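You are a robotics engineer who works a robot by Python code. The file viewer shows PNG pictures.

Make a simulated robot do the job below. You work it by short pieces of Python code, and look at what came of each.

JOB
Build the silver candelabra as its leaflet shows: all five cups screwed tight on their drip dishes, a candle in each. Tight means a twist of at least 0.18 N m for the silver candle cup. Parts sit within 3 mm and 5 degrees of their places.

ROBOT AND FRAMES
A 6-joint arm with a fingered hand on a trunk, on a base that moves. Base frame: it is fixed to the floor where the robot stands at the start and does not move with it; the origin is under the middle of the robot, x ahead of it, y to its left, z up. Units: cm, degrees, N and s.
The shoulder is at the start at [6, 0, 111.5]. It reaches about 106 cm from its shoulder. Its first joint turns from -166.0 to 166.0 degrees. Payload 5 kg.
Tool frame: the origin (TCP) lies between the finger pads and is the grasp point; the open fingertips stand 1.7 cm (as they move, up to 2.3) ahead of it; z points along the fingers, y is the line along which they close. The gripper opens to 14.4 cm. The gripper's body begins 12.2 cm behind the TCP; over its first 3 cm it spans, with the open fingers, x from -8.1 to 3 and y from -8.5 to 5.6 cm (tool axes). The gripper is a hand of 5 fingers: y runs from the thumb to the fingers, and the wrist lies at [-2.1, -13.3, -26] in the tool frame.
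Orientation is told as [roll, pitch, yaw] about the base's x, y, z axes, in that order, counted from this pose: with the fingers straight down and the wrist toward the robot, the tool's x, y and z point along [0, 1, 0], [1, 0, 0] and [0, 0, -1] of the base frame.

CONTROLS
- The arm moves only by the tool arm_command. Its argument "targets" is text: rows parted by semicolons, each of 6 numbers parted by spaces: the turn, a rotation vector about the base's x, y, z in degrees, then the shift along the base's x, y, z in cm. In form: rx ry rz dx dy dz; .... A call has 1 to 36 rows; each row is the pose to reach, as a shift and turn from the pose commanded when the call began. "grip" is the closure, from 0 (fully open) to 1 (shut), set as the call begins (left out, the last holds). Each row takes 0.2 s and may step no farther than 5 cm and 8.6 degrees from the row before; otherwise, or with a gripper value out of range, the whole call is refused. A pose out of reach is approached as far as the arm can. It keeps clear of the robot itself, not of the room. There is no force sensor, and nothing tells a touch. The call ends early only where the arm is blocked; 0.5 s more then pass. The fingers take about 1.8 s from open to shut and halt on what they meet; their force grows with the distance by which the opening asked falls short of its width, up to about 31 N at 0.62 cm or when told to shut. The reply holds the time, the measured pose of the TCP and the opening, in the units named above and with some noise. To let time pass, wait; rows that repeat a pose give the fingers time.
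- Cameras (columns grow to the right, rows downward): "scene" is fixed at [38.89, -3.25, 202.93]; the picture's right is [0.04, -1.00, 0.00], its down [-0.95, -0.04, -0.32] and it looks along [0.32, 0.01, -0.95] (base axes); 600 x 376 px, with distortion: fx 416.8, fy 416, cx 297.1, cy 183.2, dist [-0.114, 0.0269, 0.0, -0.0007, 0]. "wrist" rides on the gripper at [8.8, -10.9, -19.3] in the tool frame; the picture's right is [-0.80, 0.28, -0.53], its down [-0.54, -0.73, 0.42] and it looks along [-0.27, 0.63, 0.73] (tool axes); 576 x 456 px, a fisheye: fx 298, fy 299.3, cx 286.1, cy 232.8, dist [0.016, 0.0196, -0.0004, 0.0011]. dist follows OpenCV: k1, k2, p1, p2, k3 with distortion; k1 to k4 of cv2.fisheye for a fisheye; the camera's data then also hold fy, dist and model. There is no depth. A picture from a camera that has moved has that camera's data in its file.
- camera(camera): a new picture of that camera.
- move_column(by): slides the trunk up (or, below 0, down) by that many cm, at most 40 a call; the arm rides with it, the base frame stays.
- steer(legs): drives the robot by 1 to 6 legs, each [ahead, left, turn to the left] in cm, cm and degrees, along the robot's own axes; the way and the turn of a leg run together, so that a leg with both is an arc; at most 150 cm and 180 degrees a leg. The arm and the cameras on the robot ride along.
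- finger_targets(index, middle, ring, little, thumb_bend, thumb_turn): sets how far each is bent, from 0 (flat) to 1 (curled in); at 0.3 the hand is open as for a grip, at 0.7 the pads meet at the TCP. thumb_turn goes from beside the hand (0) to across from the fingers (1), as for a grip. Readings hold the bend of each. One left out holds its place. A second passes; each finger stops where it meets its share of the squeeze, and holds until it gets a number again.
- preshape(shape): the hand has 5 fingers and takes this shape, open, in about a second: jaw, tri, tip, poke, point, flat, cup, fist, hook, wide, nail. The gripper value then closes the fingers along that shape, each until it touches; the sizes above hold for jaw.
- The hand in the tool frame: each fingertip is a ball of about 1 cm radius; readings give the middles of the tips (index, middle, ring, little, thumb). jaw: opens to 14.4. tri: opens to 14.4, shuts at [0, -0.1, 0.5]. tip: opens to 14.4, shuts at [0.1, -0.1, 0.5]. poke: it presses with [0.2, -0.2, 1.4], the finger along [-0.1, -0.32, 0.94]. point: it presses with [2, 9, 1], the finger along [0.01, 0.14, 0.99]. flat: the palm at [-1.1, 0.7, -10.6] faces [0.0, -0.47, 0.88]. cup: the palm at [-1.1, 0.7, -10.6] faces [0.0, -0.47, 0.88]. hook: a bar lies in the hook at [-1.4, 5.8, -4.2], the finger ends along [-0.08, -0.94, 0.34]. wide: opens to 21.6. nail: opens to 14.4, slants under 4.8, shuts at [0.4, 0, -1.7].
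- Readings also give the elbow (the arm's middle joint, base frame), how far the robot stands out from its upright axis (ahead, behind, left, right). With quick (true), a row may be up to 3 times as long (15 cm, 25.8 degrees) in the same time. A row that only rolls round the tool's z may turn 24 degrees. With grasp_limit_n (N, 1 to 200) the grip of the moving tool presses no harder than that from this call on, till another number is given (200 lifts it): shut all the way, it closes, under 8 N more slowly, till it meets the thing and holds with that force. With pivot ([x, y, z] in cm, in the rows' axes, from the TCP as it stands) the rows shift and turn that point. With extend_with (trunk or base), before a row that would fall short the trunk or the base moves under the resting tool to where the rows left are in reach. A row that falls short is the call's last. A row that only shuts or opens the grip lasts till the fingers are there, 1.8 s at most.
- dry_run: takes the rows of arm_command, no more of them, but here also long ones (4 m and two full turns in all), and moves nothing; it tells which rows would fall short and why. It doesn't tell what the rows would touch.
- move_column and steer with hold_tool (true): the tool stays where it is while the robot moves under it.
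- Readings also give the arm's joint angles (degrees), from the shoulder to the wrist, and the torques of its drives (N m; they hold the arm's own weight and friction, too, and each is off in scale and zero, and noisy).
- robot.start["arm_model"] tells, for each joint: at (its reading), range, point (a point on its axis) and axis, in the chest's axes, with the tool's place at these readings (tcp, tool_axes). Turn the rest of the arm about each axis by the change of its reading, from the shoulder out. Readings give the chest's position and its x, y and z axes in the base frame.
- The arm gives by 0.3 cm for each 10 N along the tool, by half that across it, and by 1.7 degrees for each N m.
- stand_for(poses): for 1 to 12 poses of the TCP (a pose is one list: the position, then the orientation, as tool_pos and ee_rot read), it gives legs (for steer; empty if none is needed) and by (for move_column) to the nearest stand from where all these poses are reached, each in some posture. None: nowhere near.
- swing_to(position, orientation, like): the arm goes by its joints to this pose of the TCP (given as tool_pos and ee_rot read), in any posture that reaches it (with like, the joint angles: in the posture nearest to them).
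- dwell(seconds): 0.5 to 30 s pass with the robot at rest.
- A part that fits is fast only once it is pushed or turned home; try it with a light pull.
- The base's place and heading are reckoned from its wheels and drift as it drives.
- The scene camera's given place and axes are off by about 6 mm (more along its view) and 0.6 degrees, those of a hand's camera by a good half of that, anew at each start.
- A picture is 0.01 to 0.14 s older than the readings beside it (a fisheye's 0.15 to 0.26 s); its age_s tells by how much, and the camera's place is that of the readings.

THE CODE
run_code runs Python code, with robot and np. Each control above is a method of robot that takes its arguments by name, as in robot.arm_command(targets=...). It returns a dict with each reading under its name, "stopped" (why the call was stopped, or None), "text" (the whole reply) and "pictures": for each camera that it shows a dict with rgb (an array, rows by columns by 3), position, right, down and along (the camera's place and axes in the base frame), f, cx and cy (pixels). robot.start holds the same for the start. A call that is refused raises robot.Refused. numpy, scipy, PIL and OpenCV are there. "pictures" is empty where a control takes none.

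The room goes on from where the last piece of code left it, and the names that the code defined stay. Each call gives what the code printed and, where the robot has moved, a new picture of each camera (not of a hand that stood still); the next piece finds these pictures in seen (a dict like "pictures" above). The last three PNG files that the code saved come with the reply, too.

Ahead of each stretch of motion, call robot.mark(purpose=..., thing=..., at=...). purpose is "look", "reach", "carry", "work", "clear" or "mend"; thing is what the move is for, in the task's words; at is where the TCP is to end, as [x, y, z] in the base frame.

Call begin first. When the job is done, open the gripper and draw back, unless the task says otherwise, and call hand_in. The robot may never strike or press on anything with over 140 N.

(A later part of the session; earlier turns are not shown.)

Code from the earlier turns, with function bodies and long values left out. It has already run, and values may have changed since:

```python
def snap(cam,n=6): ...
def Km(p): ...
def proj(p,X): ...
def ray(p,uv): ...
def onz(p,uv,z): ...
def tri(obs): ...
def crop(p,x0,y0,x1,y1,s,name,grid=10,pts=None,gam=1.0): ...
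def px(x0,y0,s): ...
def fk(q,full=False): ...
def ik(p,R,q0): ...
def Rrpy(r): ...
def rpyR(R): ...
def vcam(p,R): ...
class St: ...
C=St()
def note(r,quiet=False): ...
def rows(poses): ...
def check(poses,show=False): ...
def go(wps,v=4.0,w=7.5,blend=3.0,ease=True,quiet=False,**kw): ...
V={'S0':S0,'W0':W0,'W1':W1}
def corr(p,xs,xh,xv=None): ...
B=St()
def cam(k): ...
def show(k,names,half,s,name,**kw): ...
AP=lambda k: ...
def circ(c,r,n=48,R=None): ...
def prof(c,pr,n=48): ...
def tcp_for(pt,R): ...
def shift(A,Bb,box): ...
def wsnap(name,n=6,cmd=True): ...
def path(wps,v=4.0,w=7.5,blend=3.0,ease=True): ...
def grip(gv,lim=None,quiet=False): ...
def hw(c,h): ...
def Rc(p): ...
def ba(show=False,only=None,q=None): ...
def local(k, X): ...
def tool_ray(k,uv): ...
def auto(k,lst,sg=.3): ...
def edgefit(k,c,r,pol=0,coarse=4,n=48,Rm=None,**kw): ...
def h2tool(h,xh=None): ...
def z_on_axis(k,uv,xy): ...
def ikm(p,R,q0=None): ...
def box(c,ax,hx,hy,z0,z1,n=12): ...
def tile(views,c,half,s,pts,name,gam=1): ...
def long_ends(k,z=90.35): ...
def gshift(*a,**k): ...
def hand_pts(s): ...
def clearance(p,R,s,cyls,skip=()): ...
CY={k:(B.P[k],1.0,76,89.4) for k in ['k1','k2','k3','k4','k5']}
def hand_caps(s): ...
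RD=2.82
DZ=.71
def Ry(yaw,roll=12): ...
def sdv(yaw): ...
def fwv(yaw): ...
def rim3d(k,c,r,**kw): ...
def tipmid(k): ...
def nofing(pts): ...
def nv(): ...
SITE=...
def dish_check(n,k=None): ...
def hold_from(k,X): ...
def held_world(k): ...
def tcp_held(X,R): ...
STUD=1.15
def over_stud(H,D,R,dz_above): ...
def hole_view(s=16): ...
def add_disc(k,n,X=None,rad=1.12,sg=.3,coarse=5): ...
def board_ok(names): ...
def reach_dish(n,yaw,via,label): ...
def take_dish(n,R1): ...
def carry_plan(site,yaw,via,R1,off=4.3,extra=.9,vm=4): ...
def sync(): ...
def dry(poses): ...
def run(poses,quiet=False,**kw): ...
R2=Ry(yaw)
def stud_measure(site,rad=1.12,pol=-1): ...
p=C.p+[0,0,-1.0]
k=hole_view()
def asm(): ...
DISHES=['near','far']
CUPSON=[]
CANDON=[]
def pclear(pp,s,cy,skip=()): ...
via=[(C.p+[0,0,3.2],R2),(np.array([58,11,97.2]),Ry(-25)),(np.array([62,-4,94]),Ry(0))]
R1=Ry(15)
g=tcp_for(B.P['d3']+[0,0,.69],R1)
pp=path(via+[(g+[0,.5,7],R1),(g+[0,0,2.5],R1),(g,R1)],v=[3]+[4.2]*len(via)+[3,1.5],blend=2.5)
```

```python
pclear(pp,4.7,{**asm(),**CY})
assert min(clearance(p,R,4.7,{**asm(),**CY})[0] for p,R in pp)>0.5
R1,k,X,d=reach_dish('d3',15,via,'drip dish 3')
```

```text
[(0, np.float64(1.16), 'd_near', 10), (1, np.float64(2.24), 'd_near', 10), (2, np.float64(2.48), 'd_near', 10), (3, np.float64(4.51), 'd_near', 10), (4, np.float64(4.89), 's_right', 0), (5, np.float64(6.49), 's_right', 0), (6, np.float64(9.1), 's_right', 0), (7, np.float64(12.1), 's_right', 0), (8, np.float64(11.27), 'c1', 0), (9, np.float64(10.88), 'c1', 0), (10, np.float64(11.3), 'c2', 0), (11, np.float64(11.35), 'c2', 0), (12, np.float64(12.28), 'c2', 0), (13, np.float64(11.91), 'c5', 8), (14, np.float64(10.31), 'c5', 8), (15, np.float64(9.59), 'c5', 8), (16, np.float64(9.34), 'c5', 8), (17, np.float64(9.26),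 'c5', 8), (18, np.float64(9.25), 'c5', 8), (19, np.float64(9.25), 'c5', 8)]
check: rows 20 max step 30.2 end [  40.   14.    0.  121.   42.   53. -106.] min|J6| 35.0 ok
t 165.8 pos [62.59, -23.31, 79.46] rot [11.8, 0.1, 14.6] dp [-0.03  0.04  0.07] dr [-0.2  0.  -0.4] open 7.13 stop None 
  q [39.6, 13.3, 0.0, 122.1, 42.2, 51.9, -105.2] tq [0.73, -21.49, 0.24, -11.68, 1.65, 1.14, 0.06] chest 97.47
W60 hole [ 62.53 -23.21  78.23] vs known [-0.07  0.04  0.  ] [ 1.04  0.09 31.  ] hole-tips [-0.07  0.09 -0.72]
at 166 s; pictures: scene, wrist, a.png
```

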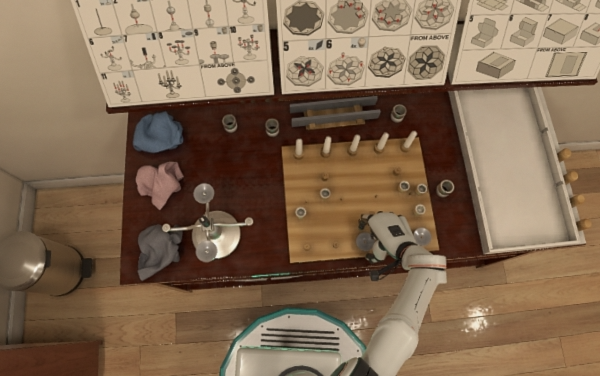

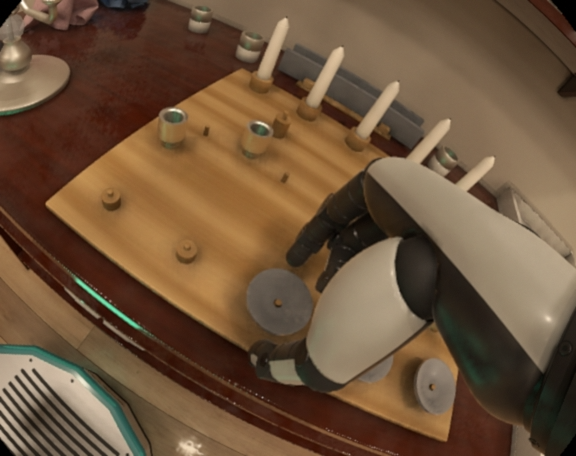

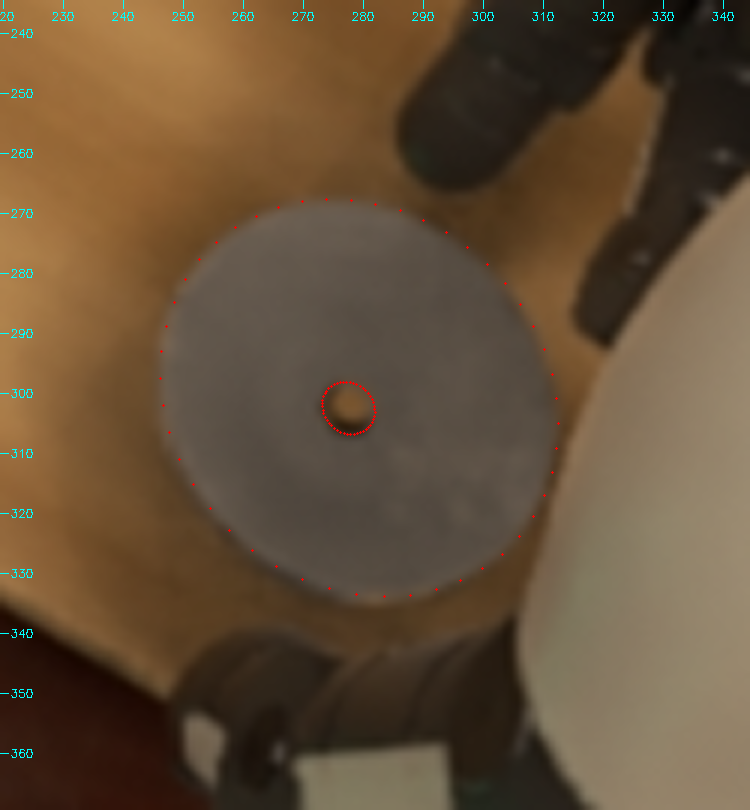

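```python
r=run([(C.p+[-.04,.06,-.14],R1)],grip=1.0,grasp_limit_n=8)
take_dish('d3',R1)
via=[(np.array([63,-10,94]),Ry(22)),(np.array([64,4,99.5]),Ry(32))]
R2,pp=carry_plan('centre',40,via,R1,off=4.3)
print(dry(pp)); pclear(pp,3.55,{**asm(),**CY}); print(pp[-1][0])
```

```text
t 166.5 pos [62.7, -23.32, 79.41] rot [11.9, 0.1, 14.6] dp [ 0.12 -0.03  0.16] dr [-0.1  0.1 -0.4] open 5.83 stop None 
  q [39.7, 13.4, 0.0, 122.2, 42.3, 52.0, -105.4] tq [0.79, -21.09, -0.05, -11.84, 1.55, 1.11, 0.02] chest 97.47
t 167.2 pos [62.7, -23.32, 79.41] rot [11.9, 0.1, 14.6] dp [ 0.12 -0.03  0.16] dr [-0.1  0.1 -0.4] open 5.12 stop None 
  q [39.7, 13.4, 0.0, 122.2, 42.3, 52.0, -105.4] tq [0.77, -20.7, 0.31, -11.32, 1.64, 1.21, 0.01] chest 97.47
[[0.0, 3.45, 0.65], [-1.22, -0.59, -7.03], [-3.45, -1.03, -8.18], [-5.09, -1.08, -9.1], [-0.02, -3.74, 0.41]]
(array([279.55151354, 302.5302821 ]), np.float64(0.9978779235163869), np.float64(0.11140646329805987), 31)
held [-0.15 -0.04  1.05]
check: rows 20 max step 4.9 end [-14.  -1.   0. 109.  20.  55. -55.] min|J6| 53.0 ok
(True, 'every row is in reach')
[(0, np.float64(9.41), 'c5', 8), (1, np.float64(9.82), 'c5', 8), (2, np.float64(11.29), 'c5', 8), (3, np.float64(12.69), 'c2', 0), (4, np.float64(12.82), 'c2', 0), (5, np.float64(12.58), 'c2', 0), (6, np.float64(12.69), 'c1', 0), (7, np.float64(12.74), 'c1', 0), (8, np.float64(13.39), 'c1', 0), (9, np.float64(11.86), 's_right', 0), (10, np.float64(9.47), 's_right', 0), (11, np.float64(8.07), 's_right', 0), (12, np.float64(7.36), 's_right', 0), (13, np.float64(7.29), 's_right', 10), (14, np.float64(6.48), 'd_far', 0), (15, np.float64(4.92), 'd_far', 0), (16, np.float64(4.51), 'd_far', 0), (17, np.float64(4.36), 'sleeve', 0), (18, np.float64(4.28), 'sleeve', 0), (19, np.float64(4.27), 'sleeve',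 0)]
[65.70205931 18.84790829 99.10367991]
at 167 s; pictures: scene, wrist
```

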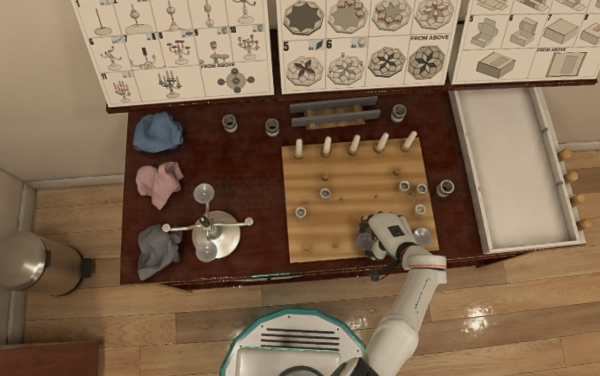

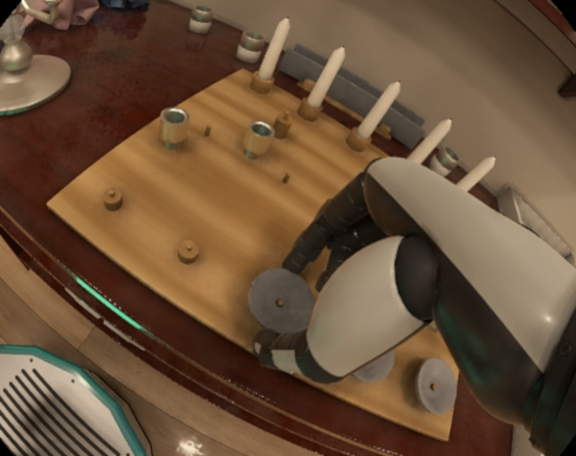

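```python
robot.mark(purpose='carry',thing='drip dish 3',at=tcp_held(SITE['centre']+[0,0,.42],R2).tolist())
r=run(pp)
k=nv(); wsnap(k); cm=cam(k); H=held_world(k)
rim=edgefit(k,H+[0,0,DZ],RD,0,coarse=2,n=72,mask=nofing); h=edgefit(k,H,.36,0,coarse=2)
print(k,'hole shift px',(h[0]-proj(cm,H)[0]).round(1),np.round(h[1:],2),'rim shift px',(rim[0]-proj(cm,H+[0,0,DZ])[0]).round(1),np.round(rim[1:],2),H)
T=np.array([62.88,22.2,97.1])
pts=np.vstack([prof(H,[(.38,0),(RD,DZ)]),prof(T,[(.3,0),(.3,-1.15),(1.0,-1.15)],24)])
crop(V[k],195,245,335,365,9,'a.png',pts=proj(cm,pts))
u=proj(cm,T)[0].astype(int)
crop(V[k],u[0]-22,u[1]-16,u[0]+22,u[1]+28,22,'b.png',pts=proj(cm,pts),grid=5,gam=.7)
```

```text
t 171.8 pos [65.68, 18.87, 98.95] rot [11.8, 0.2, 39.6] dp [-0.02  0.02 -0.15] dr [-0.3  0.  -0.4] open 5.1 stop None 
  q [-14.2, -1.2, 0.0, 109.1, 19.5, 54.3, -53.9] tq [1.4, -18.53, 0.21, -15.81, 1.63, -0.61, 0.03] chest 97.48
W62 hole shift px [-1.  0.] [ 0.85  0.18 48.  ] rim shift px [-0.3  0.8] [ 1.03  0.23 27.  ] [65.61074349 18.84612437 97.92218983]
at 172 s; pictures: scene, wrist, a.png, b.png
```

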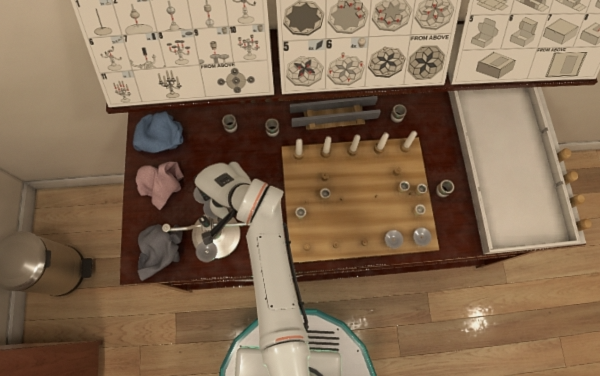

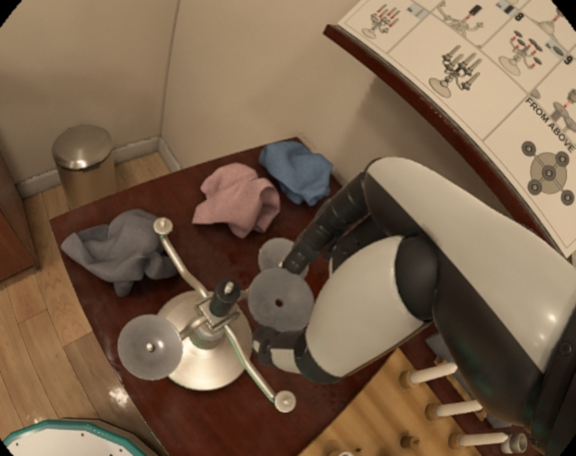

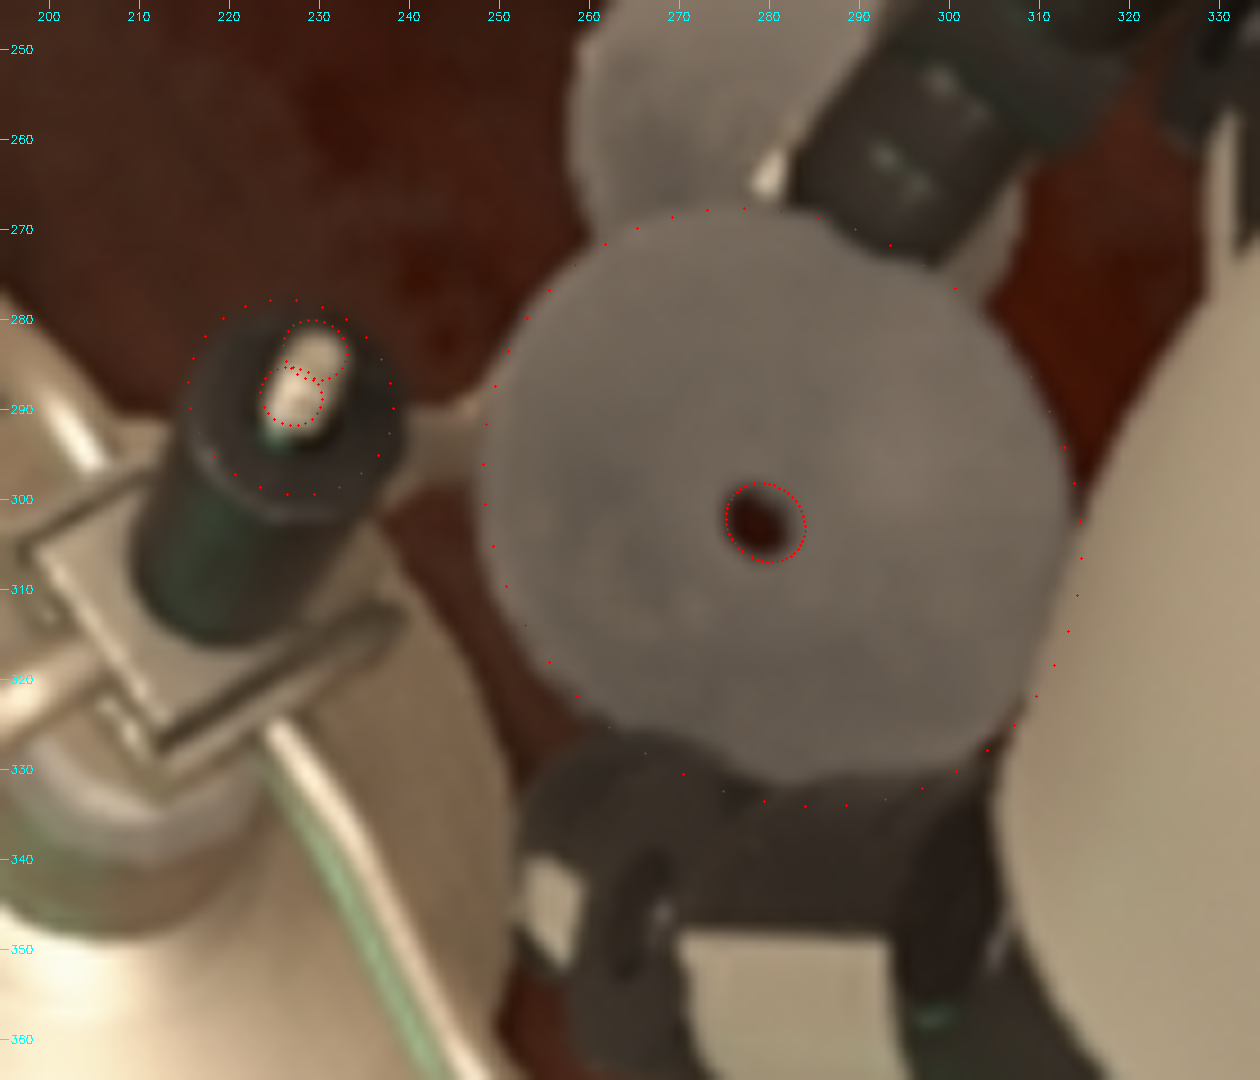

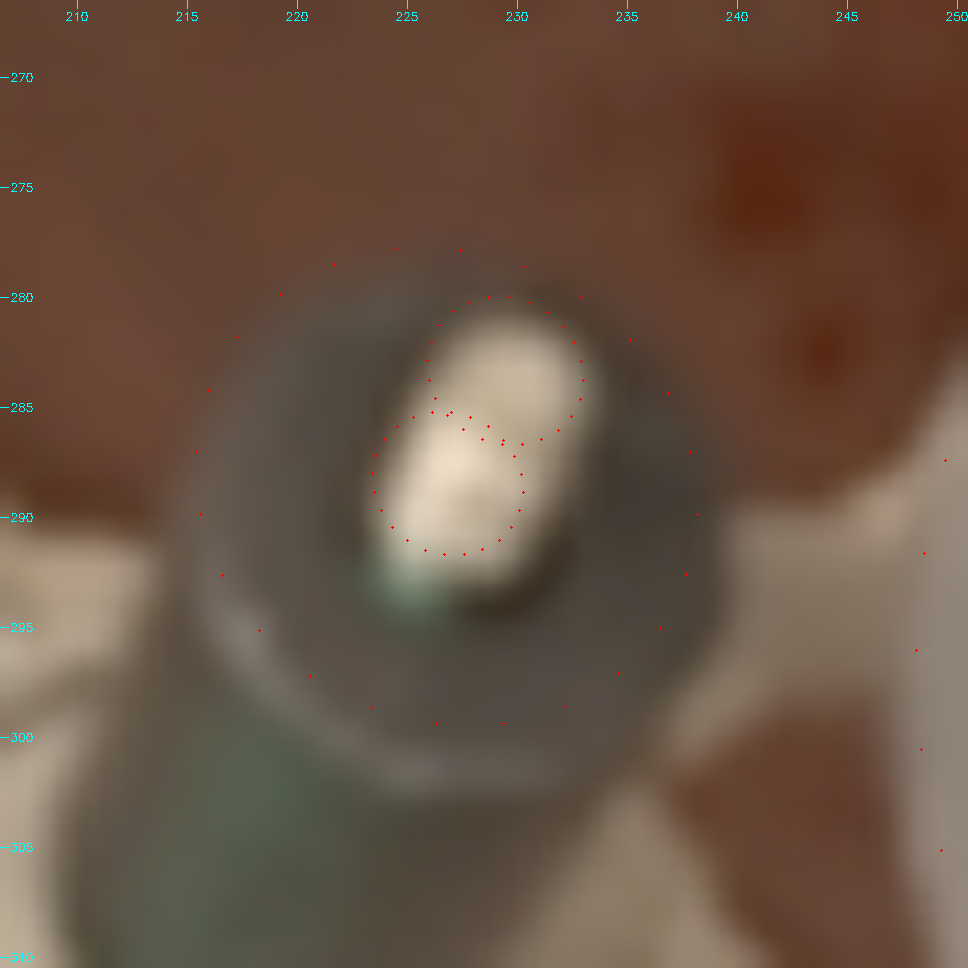

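```python
T=onz(cm,np.array([229.6,284.0]),97.1); print(T)
D=T-[0,0,STUD]
r=over_stud(H,D,R2,0.35); k=hole_view(); print(held_world(k))
```

```text
[62.863332   22.14298885 97.1       ]
t 173.6 pos [62.84, 22.27, 98.59] rot [11.8, 0.2, 39.6] dp [-0.11  0.13 -0.04] dr [-0.3  0.  -0.4] open 4.99 stop None 
  q [-19.4, -3.7, 0.0, 112.3, 18.5, 50.3, -47.4] tq [1.55, -18.29, 0.57, -16.15, 1.32, -0.91, 0.04] chest 97.48
W63 hole shift [-0.8  0.6] [ 0.92  0.07 42.  ] [-0.04, 3.5, 0.52] [0.04, -3.71, 0.46]
[62.82765331 22.15994036 97.49854062]
at 174 s; pictures: scene, wrist, a.png
```

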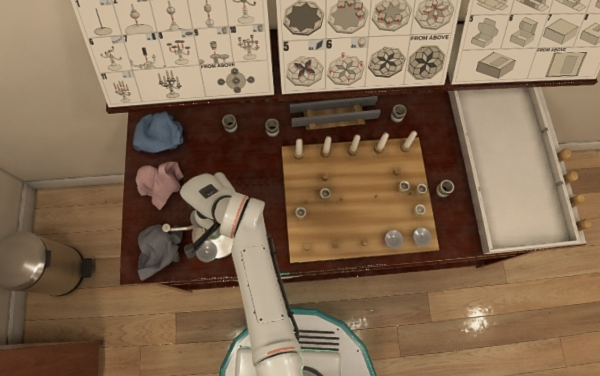

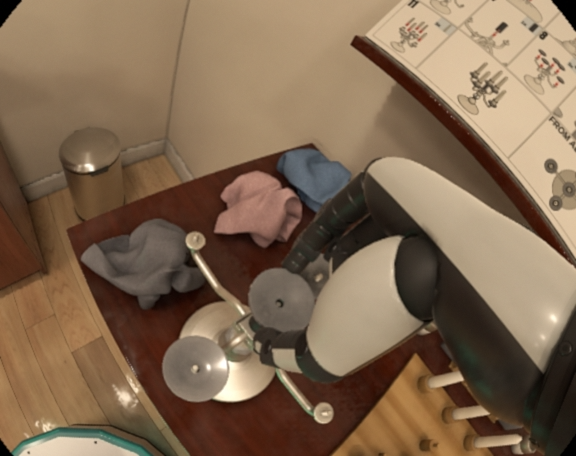

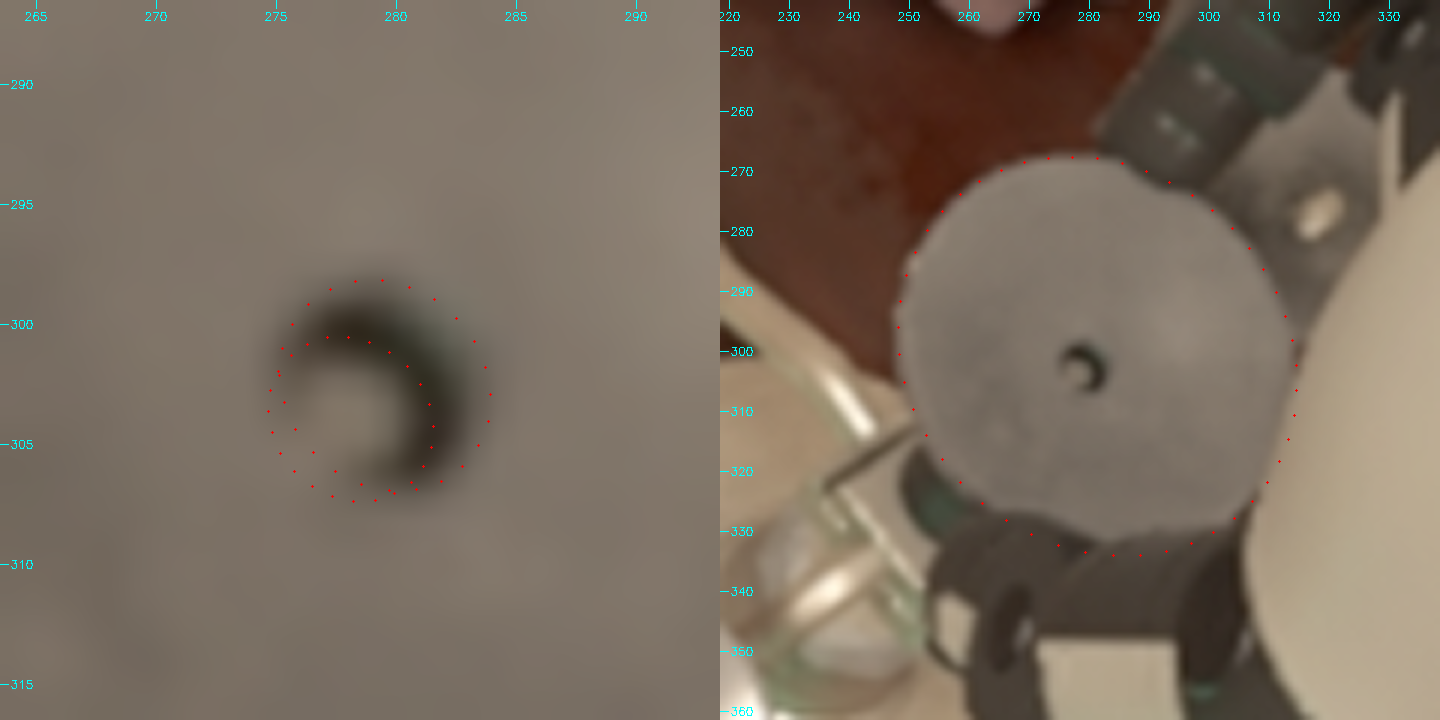

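```python
r=go([(C.p+[0,0,-1.05],R2)],v=.5)
k=hole_view(); print(held_world(k))
```

```text
t 175.1 pos [62.93, 22.15, 97.7] rot [11.8, 0.2, 39.6] dp [-0.02  0.01  0.12] dr [-0.3  0.  -0.4] open 5.01 stop None 
  q [-19.4, -3.4, 0.0, 113.3, 19.7, 49.0, -48.1] tq [0.5, -18.02, 0.07, -16.06, 1.33, -0.86, 0.0] chest 97.48
W64 hole shift [-0.8  0.7] [ 0.6  0.2 48. ] [0.08, 3.49, 0.63] [0.05, -3.59, 0.4]
[62.89425059 22.09199166 96.55950875]
at 175 s; pictures: scene, wrist, a.png
```

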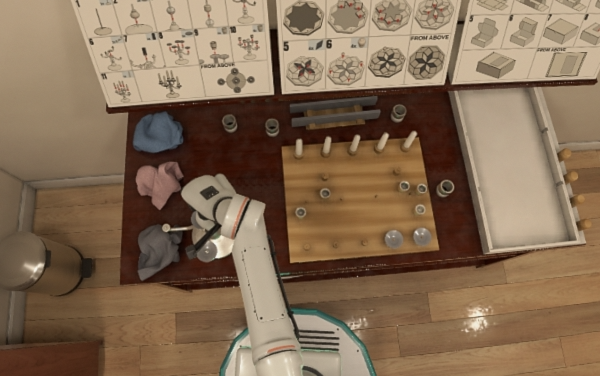

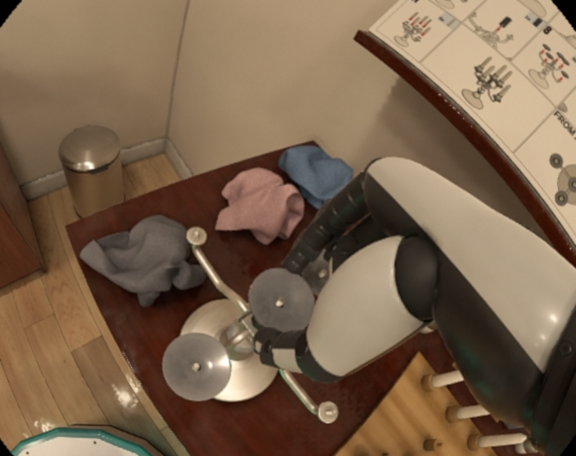

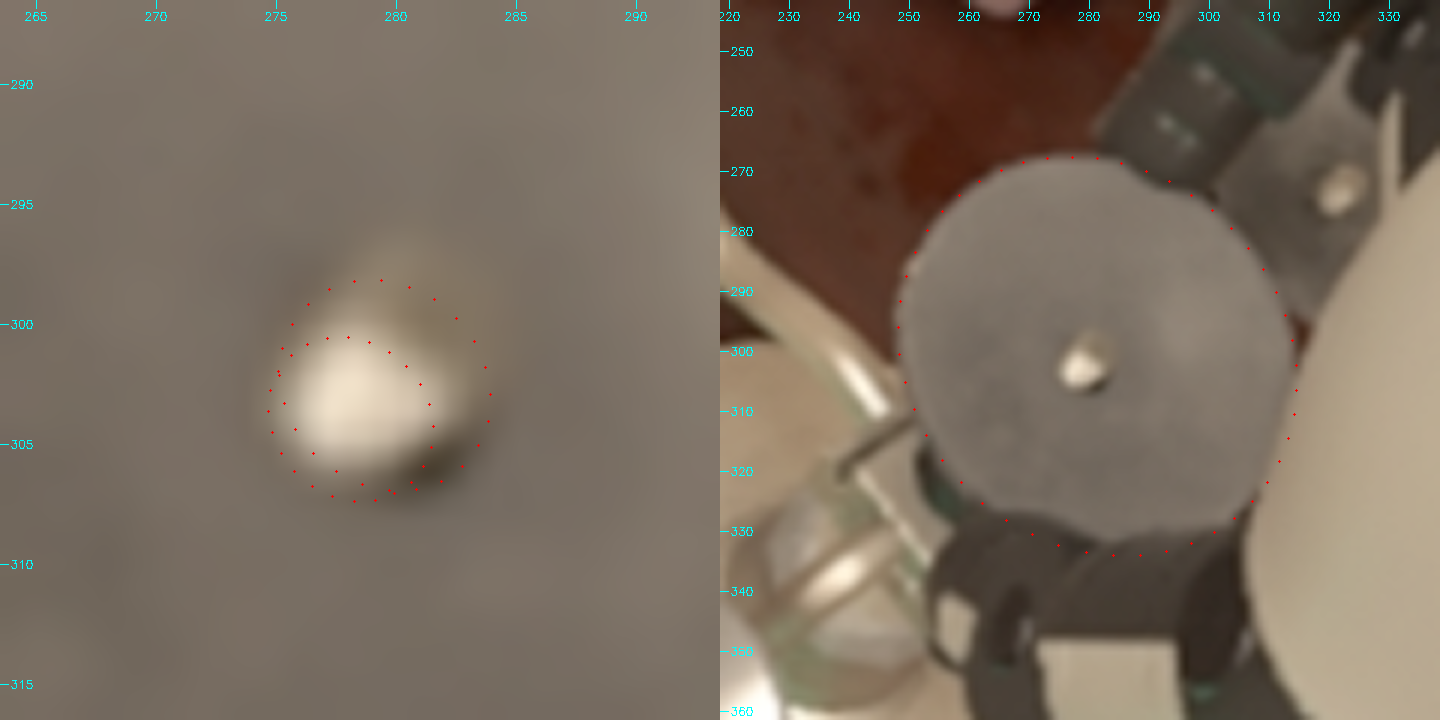

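```python
r=run([(C.p+[0,0,-.15],R2),(C.p+[0,0,-.25],R2)])
robot.mark(purpose='clear',thing='drip dish 3',at=(C.p+[0,0,3]).tolist())
r=grip(0.5); k=hole_view(); Hh=held_world(k); print(Hh)
rim=edgefit(k,Hh+[0,0,DZ],RD,0,coarse=3,n=72,mask=nofing); print(rim[0]-proj(cam(k),Hh+[0,0,DZ])[0],rim[1:])
DISHES.append('centre')
via=[(C.p+[0,0,3.0],R2),(np.array([64,10,100]),Ry(33)),(np.array([64,-12,92]),Ry(22))]
R1=Ry(15); g=tcp_for(B.P['d4']+[0,0,.62],R1)
pp=path(via+[(g+[0,.5,7],R1),(g+[0,0,2.5],R1),(g,R1)],v=[3]+[4.2]*len(via)+[3,1.5],blend=2.5)
print(dry(pp)); pclear(pp,4.7,{**asm(),**CY})
```

```text
t 175.9 pos [62.93, 22.23, 97.46] rot [11.8, 0.2, 39.6] dp [-0.02  0.09  0.13] dr [-0.3  0.  -0.4] open 5.01 stop None 
  q [-19.5, -3.3, 0.0, 113.6, 20.0, 48.5, -48.2] tq [0.49, -17.39, 0.11, -15.34, 1.13, -0.74, 0.05] chest 97.49
t 177.6 pos [62.91, 22.24, 97.42] rot [11.8, 0.3, 39.6] dp [-0.04  0.1   0.09] dr [-0.3  0.1 -0.4] open 7.09 stop None 
  q [-19.5, -3.3, 0.0, 113.6, 20.1, 48.5, -48.2] tq [0.8, -18.39, 0.11, -15.6, 1.26, -0.89, 0.08] chest 97.48
W65 hole shift [0.3 0.2] [ 0.62  0.25 47.  ] [-0.01, 4.5, 0.53] [-0.01, -4.75, 0.41]
[62.85774578 22.17708819 96.31485   ]
[ 0.54626252 -0.33437761] (np.float64(1.020033705230171), np.float64(0.19392398544691214), 32)
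(True, 'every row is in reach')
[(0, np.float64(1.26), 'd_centre', 10), (1, np.float64(1.98), 'd_centre', 0), (2, np.float64(2.59), 'd_centre', 0), (3, np.float64(5.3), 'd_centre', 0), (4, np.float64(7.19), 's_right', 0), (5, np.float64(6.57), 's_right', 0), (6, np.float64(7.84), 's_right', 0), (7, np.float64(10.54), 's_right', 0), (8, np.float64(11.96), 'c1', 0), (9, np.float64(11.21), 'c1', 0), (10, np.float64(11.45), 'c2', 0), (11, np.float64(11.63), 'c2', 0), (12, np.float64(12.98), 'c2', 0), (13, np.float64(12.26), 'c5', 8), (14, np.float64(9.77), 'c5', 8), (15, np.float64(7.45), 'c5', 8), (16, np.float64(4.98), 'c5', 8), (17, np.float64(3.55), 'c5', 8), (18, np.float64(2.94), 'c5', 8), (19, np.float64(2.73), 'c5', 8), (20, np.float64(2.69), 'c5', 8), (21, np.float64(2.68), 'c5', 8)]
at 178 s; pictures: scene, wrist, a.png
```

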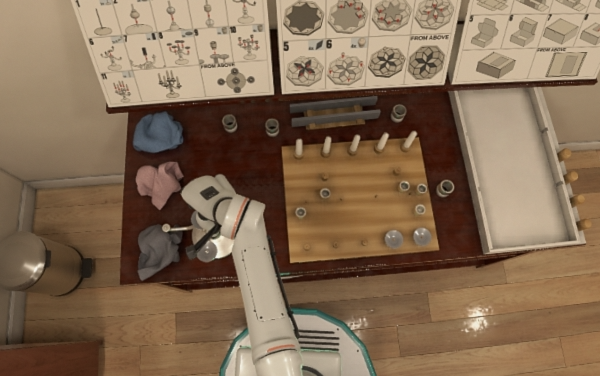

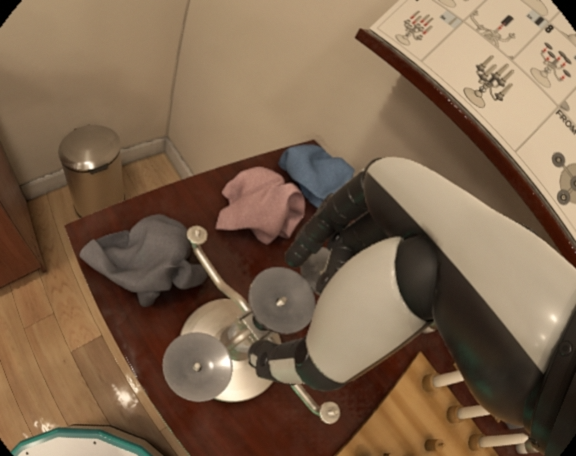

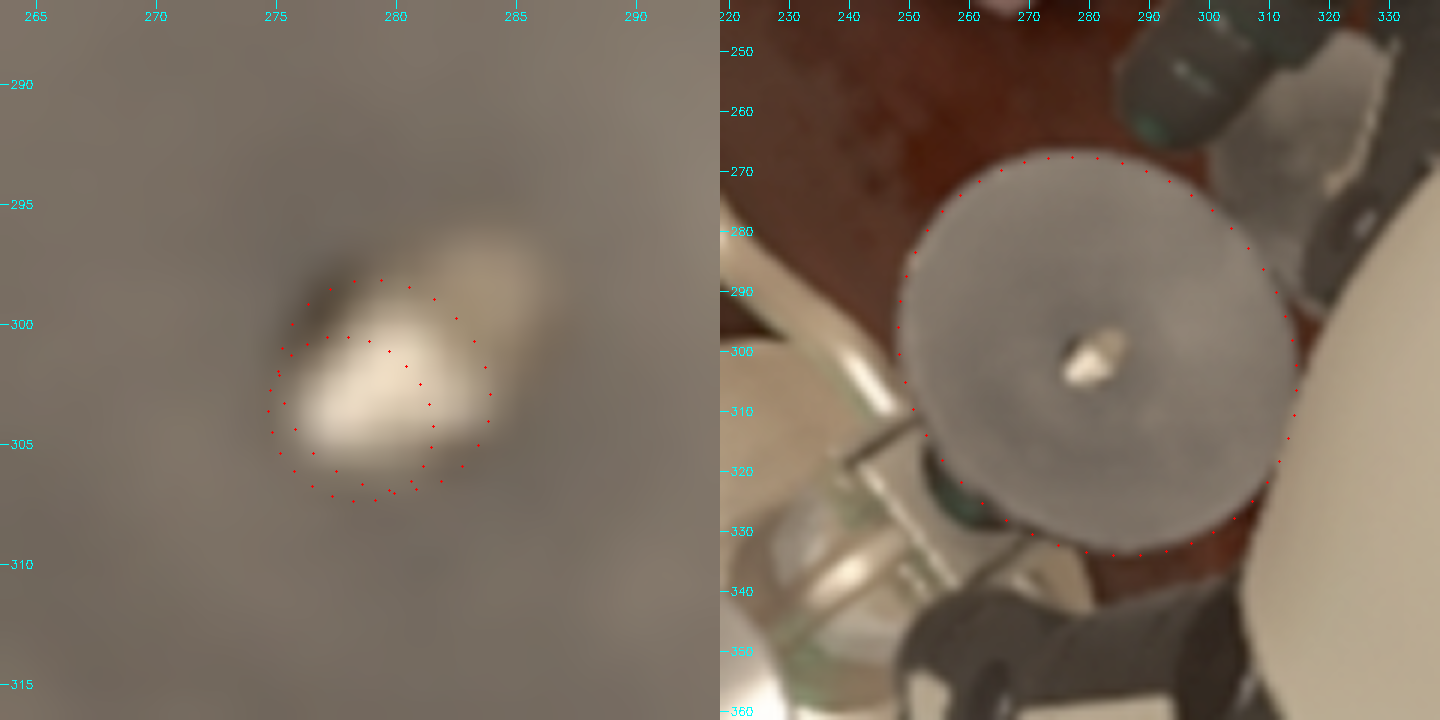

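```python
def reach_dish(n,yaw,via,label,dz=.6):
    R1=Ry(yaw); g=tcp_for(B.P[n]+[0,0,dz],R1)
    robot.mark(purpose='reach',thing=label,at=g.tolist())
    wps=via+[(g+[0,.5,7],R1),(g+[0,0,2.5],R1),(g,R1)]
    pp=path(wps,v=[3]+[4.2]*len(via)+[3,1.5],blend=2.5); check(pp,True)
    r=run(pp,grip=0.5); k,X,d=dish_check(n)
    crop(V[k],220,235,345,370,6,'a.png',pts=proj(cam(k),prof(X+[0,0,DZ],[(RD,0),(.38,-DZ)])))
    return R1,k,X,d
R1,k,X,d=reach_dish('d4',15,via,'drip dish 4')
```

```text
check: rows 22 max step 5.3 end [  47.   23.    0.  109.   35.   60. -108.] min|J6| 51.0 ok
t 183.0 pos [63.83, -32.11, 79.22] rot [11.9, 0.1, 15.0] dp [ 0.1  -0.06 -0.07] dr [-0.1  0.1  0. ] open 7.1 stop None 
  q [46.7, 22.6, 0.0, 109.0, 35.0, 60.0, -108.0] tq [0.69, -25.73, 0.05, -12.08, 1.97, 1.22, 0.01] chest 97.46
W66 hole [ 63.5  -31.9   78.22] vs known [-0.2   0.06  0.  ] [ 0.98  0.15 29.  ] hole-tips [-0.21  0.12 -0.52]
at 183 s; pictures: scene, wrist, a.png
```

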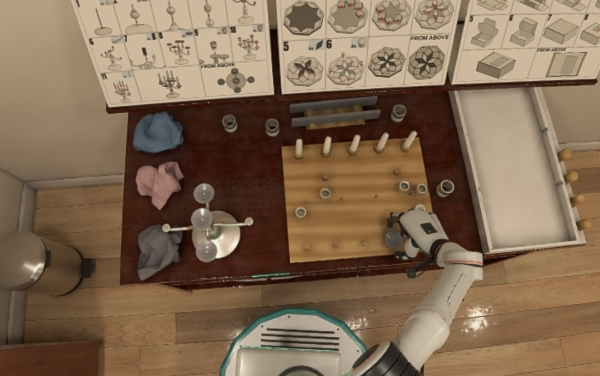

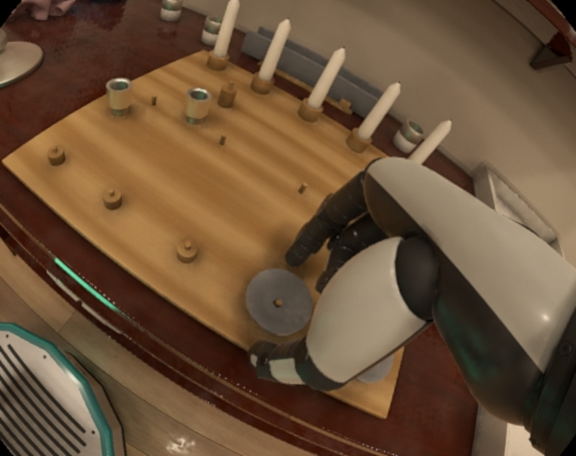

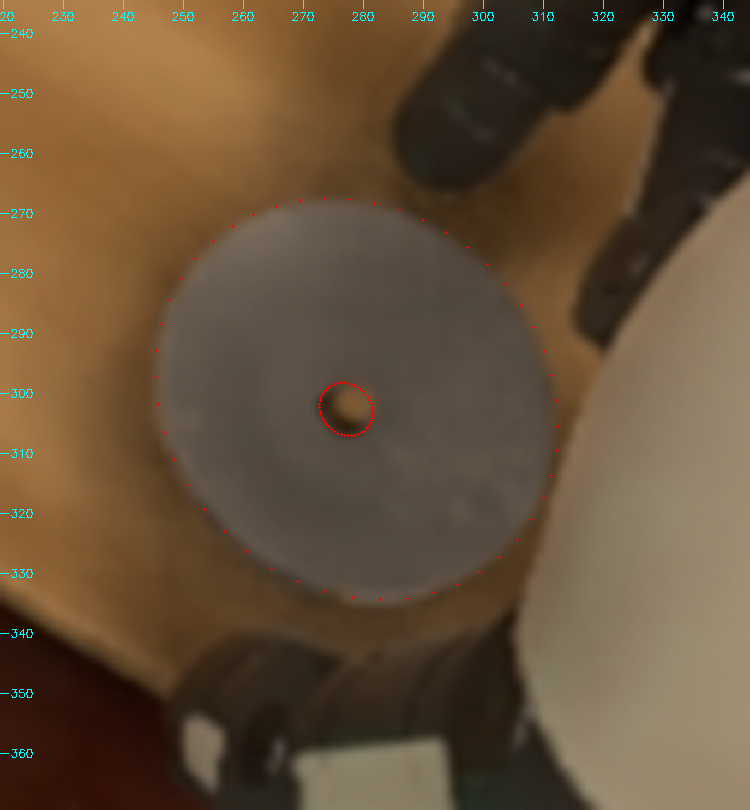

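```python
r=run([(C.p+[-.12,.1,0],R1)],grip=1.0,grasp_limit_n=8)
take_dish('d4',R1)
via=[(np.array([65,-18,91]),Ry(20))]
R2,pp=carry_plan('right',30,via,R1,off=4.3)
print(dry(pp)); pclear(pp,3.55,{**asm(),**CY}); print(pp[-1][0])
print(clearance(tcp_held(SITE['right']+[0,0,.42],R2),R2,4.7,{k:v for k,v in asm().items() if 'right' not in k}))
```

```text
t 183.7 pos [63.68, -31.95, 79.27] rot [11.9, 0.1, 15.0] dp [ 0.07  0.   -0.02] dr [-0.1  0.1  0. ] open 5.63 stop None 
  q [46.7, 22.3, 0.0, 109.4, 35.2, 59.9, -108.1] tq [0.63, -25.25, 0.11, -12.1, 1.98, 1.12, -0.04] chest 97.46
t 184.4 pos [63.71, -31.94, 79.26] rot [11.9, 0.1, 15.0] dp [ 0.1   0.01 -0.03] dr [-0.1  0.1  0. ] open 4.9 stop None 
  q [46.7, 22.4, 0.0, 109.4, 35.2, 59.9, -108.1] tq [0.89, -24.87, -0.22, -12.35, 1.58, 1.44, 0.06] chest 97.46
[[-0.03, 3.41, 0.61], [-1.2, -0.52, -7.28], [-3.56, -0.99, -8.32], [-5.15, -1.1, -9.21], [-0.04, -3.68, 0.41]]
(array([280.6002761 , 303.27248962]), np.float64(0.9887680280193522), np.float64(0.1751721750951705), 32)
held [-0.24 -0.08  1.  ]
check: rows 18 max step 5.0 end [  0.  -2.   0. 119.  29.  49. -66.] min|J6| 49.0 ok
(True, 'every row is in reach')
[(0, np.float64(3.12), 'c5', 8), (1, np.float64(4.06), 'c5', 8), (2, np.float64(6.35), 'c5', 8), (3, np.float64(9.05), 'c5', 8), (4, np.float64(11.31), 'c5', 8), (5, np.float64(13.8), 'c5', 8), (6, np.float64(13.31), 'c2', 0), (7, np.float64(12.03), 'c2', 0), (8, np.float64(11.33), 'c2', 0), (9, np.float64(10.47), 'c1', 0), (10, np.float64(10.39), 'c1', 0), (11, np.float64(10.57), 's_right', 0), (12, np.float64(7.6), 's_right', 0), (13, np.float64(5.38), 's_right', 0), (14, np.float64(4.14), 's_right', 10), (15, np.float64(3.69), 's_right', 10), (16, np.float64(3.6), 's_right', 10), (17, np.float64(3.6), 's_right',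 10)]
[66.61822735  7.01901594 93.07473418]
(np.float64(5.78), 'd_far', 0)
at 184 s; pictures: scene, wrist
```

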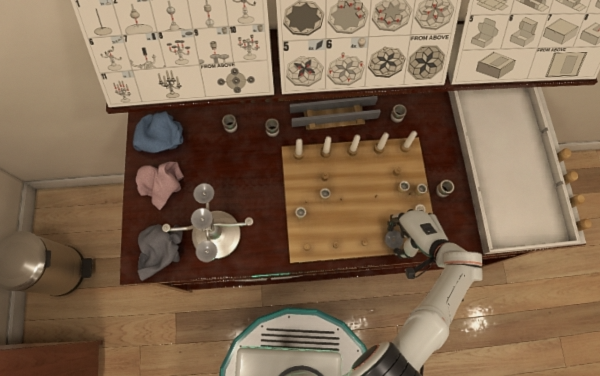

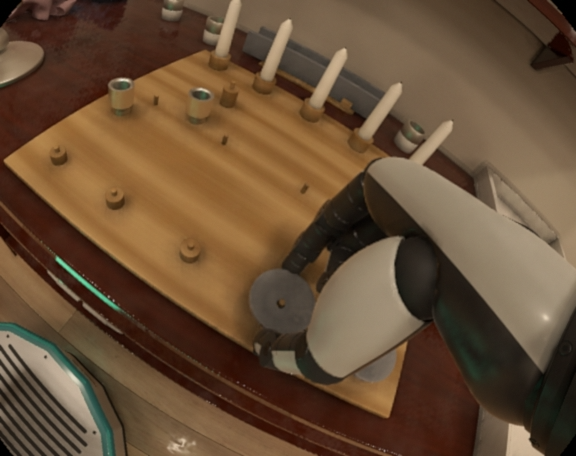

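```python
robot.mark(purpose='carry',thing='drip dish 4',at=tcp_held(SITE['right']+[0,0,.42],R2).tolist())
r=run(pp); k,H,D=stud_measure('right')
```

```text
t 188.8 pos [66.65, 7.16, 93.01] rot [11.9, -0.1, 29.9] dp [ 0.03  0.14 -0.06] dr [-0.  -0.1 -0.1] open 4.87 stop None 
  q [0.1, -2.9, 0.0, 119.7, 29.0, 48.6, -65.1] tq [1.35, -17.83, -0.04, -14.75, 1.67, -0.15, -0.05] chest 97.56
W68 hole shift px [0.5 0.2] [ 0.94  0.15 48.  ] rim shift px [0.9 1.5] [ 1.04  0.25 32.  ]
  disc [64.52 10.64 90.  ] vs site [ 0.1  -0.05  0.  ] [ 1.    0.14 45.  ] disc-hole [-2.09  3.66 -1.97]
at 189 s; pictures: scene, wrist, a.png
```

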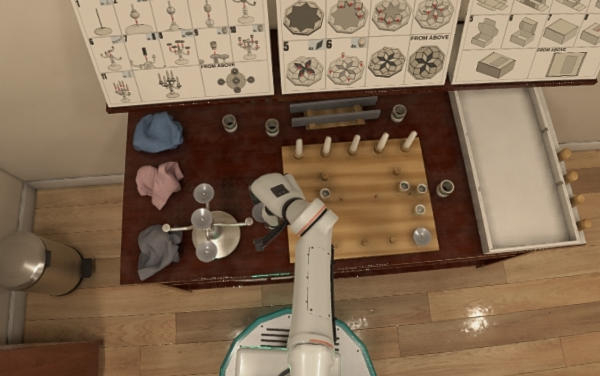

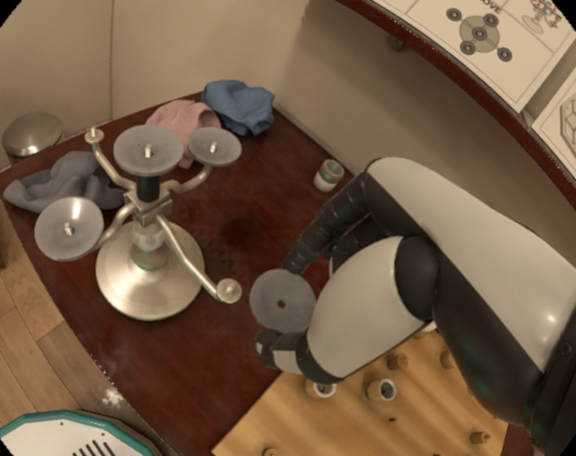

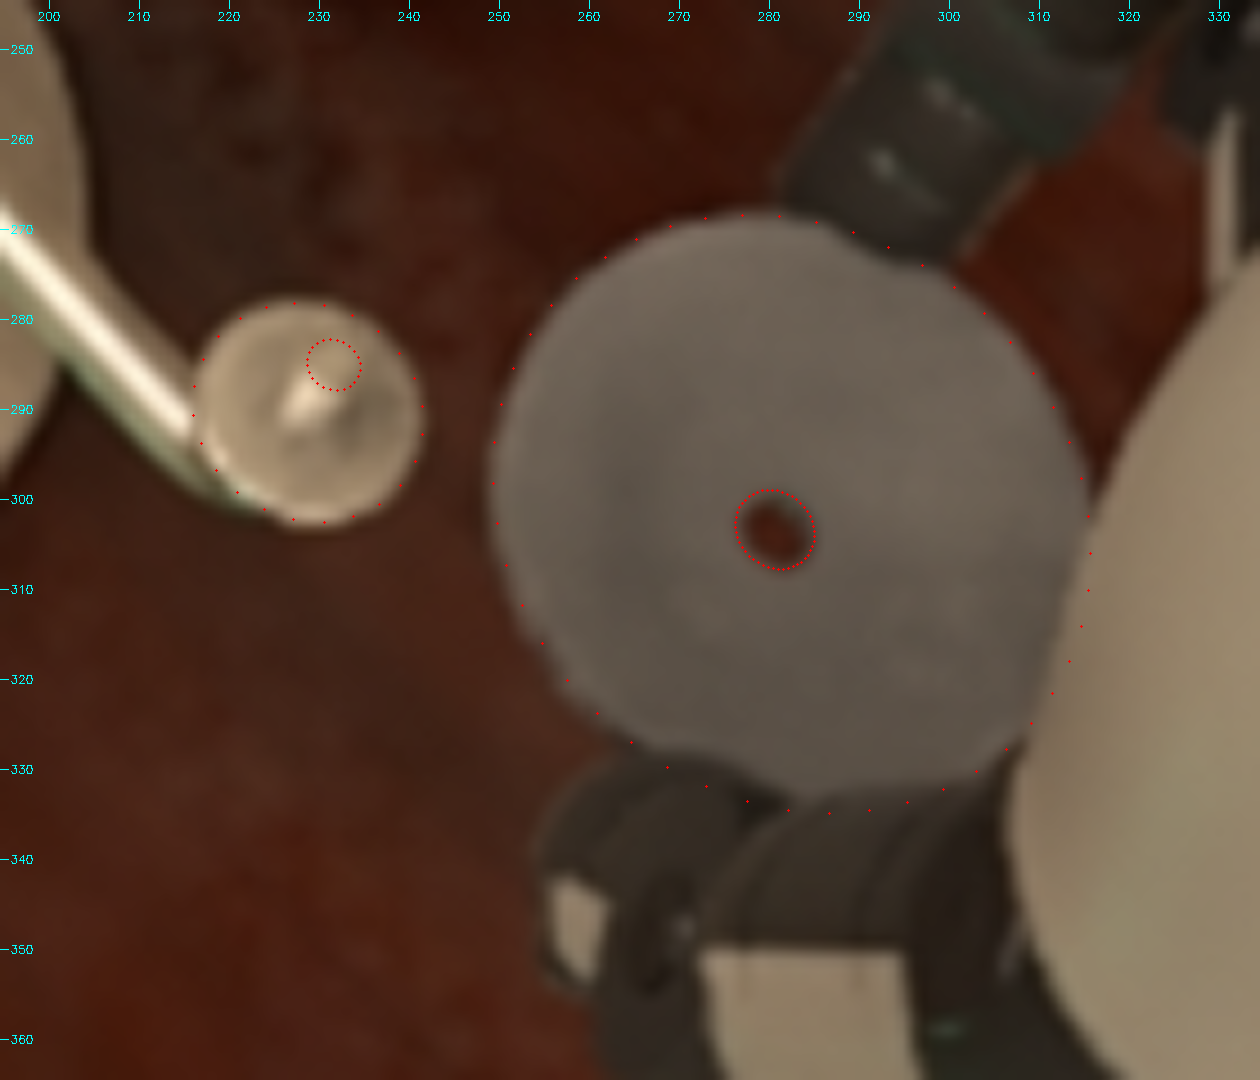

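```python
r=over_stud(H,D,R2,0.35); k=hole_view(); print(held_world(k))
```

```text
t 190.5 pos [64.52, 10.64, 92.68] rot [11.9, -0.1, 29.9] dp [-0.01 -0.04  0.07] dr [-0.  -0.1 -0.1] open 4.97 stop None 
  q [-5.3, -5.8, 0.0, 123.2, 28.7, 44.4, -58.9] tq [0.88, -16.73, -0.23, -15.32, 1.33, -0.52, -0.01] chest 97.56
W69 hole shift [-0.6  0.1] [ 0.91  0.1  48.  ] [-0.03, 3.41, 0.61] [-0.02, -3.75, 0.38]
[64.42253576 10.57040115 91.60883766]
at 191 s; pictures: scene, wrist, a.png
```

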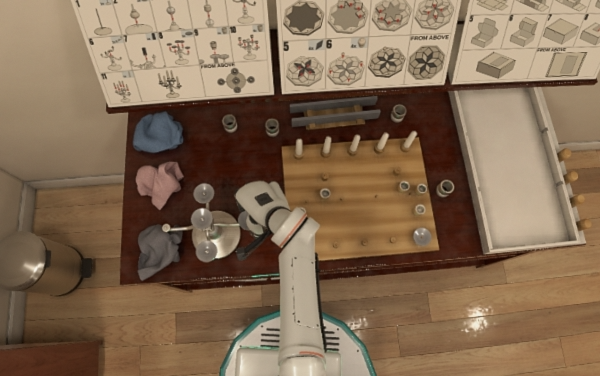

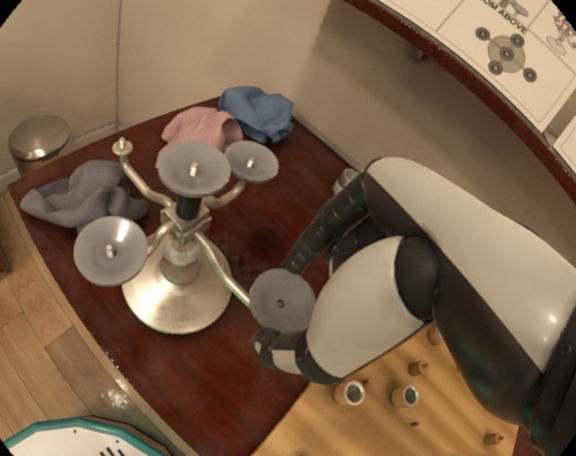

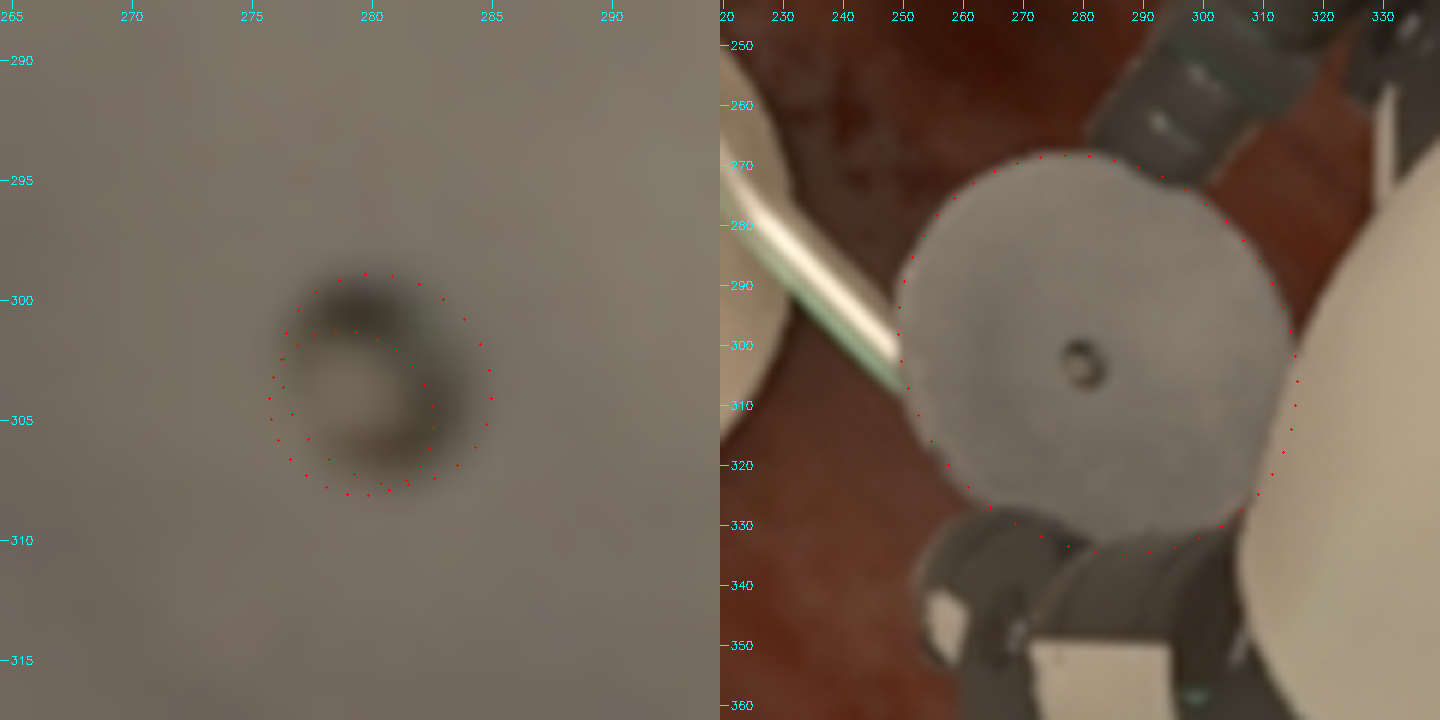

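```python
r=go([(C.p+[0,0,-1.15],R2)],v=.5)
k=hole_view(); print(held_world(k))
```

```text
t 192.0 pos [64.41, 10.67, 91.55] rot [11.9, -0.1, 29.9] dp [-0.12 -0.01  0.09] dr [-0.  -0.1 -0.1] open 4.97 stop None 
  q [-5.3, -5.0, 0.0, 124.0, 30.6, 42.9, -60.3] tq [1.08, -16.15, 0.57, -15.14, 1.39, -0.4, 0.04] chest 97.56
W70 hole shift [-0.7 -0.2] [ 0.64  0.21 43.  ] [-0.03, 3.41, 0.61] [-0.02, -3.75, 0.38]
[64.42394279 10.62433769 90.47255923]
at 192 s; pictures: scene, wrist, a.png
```

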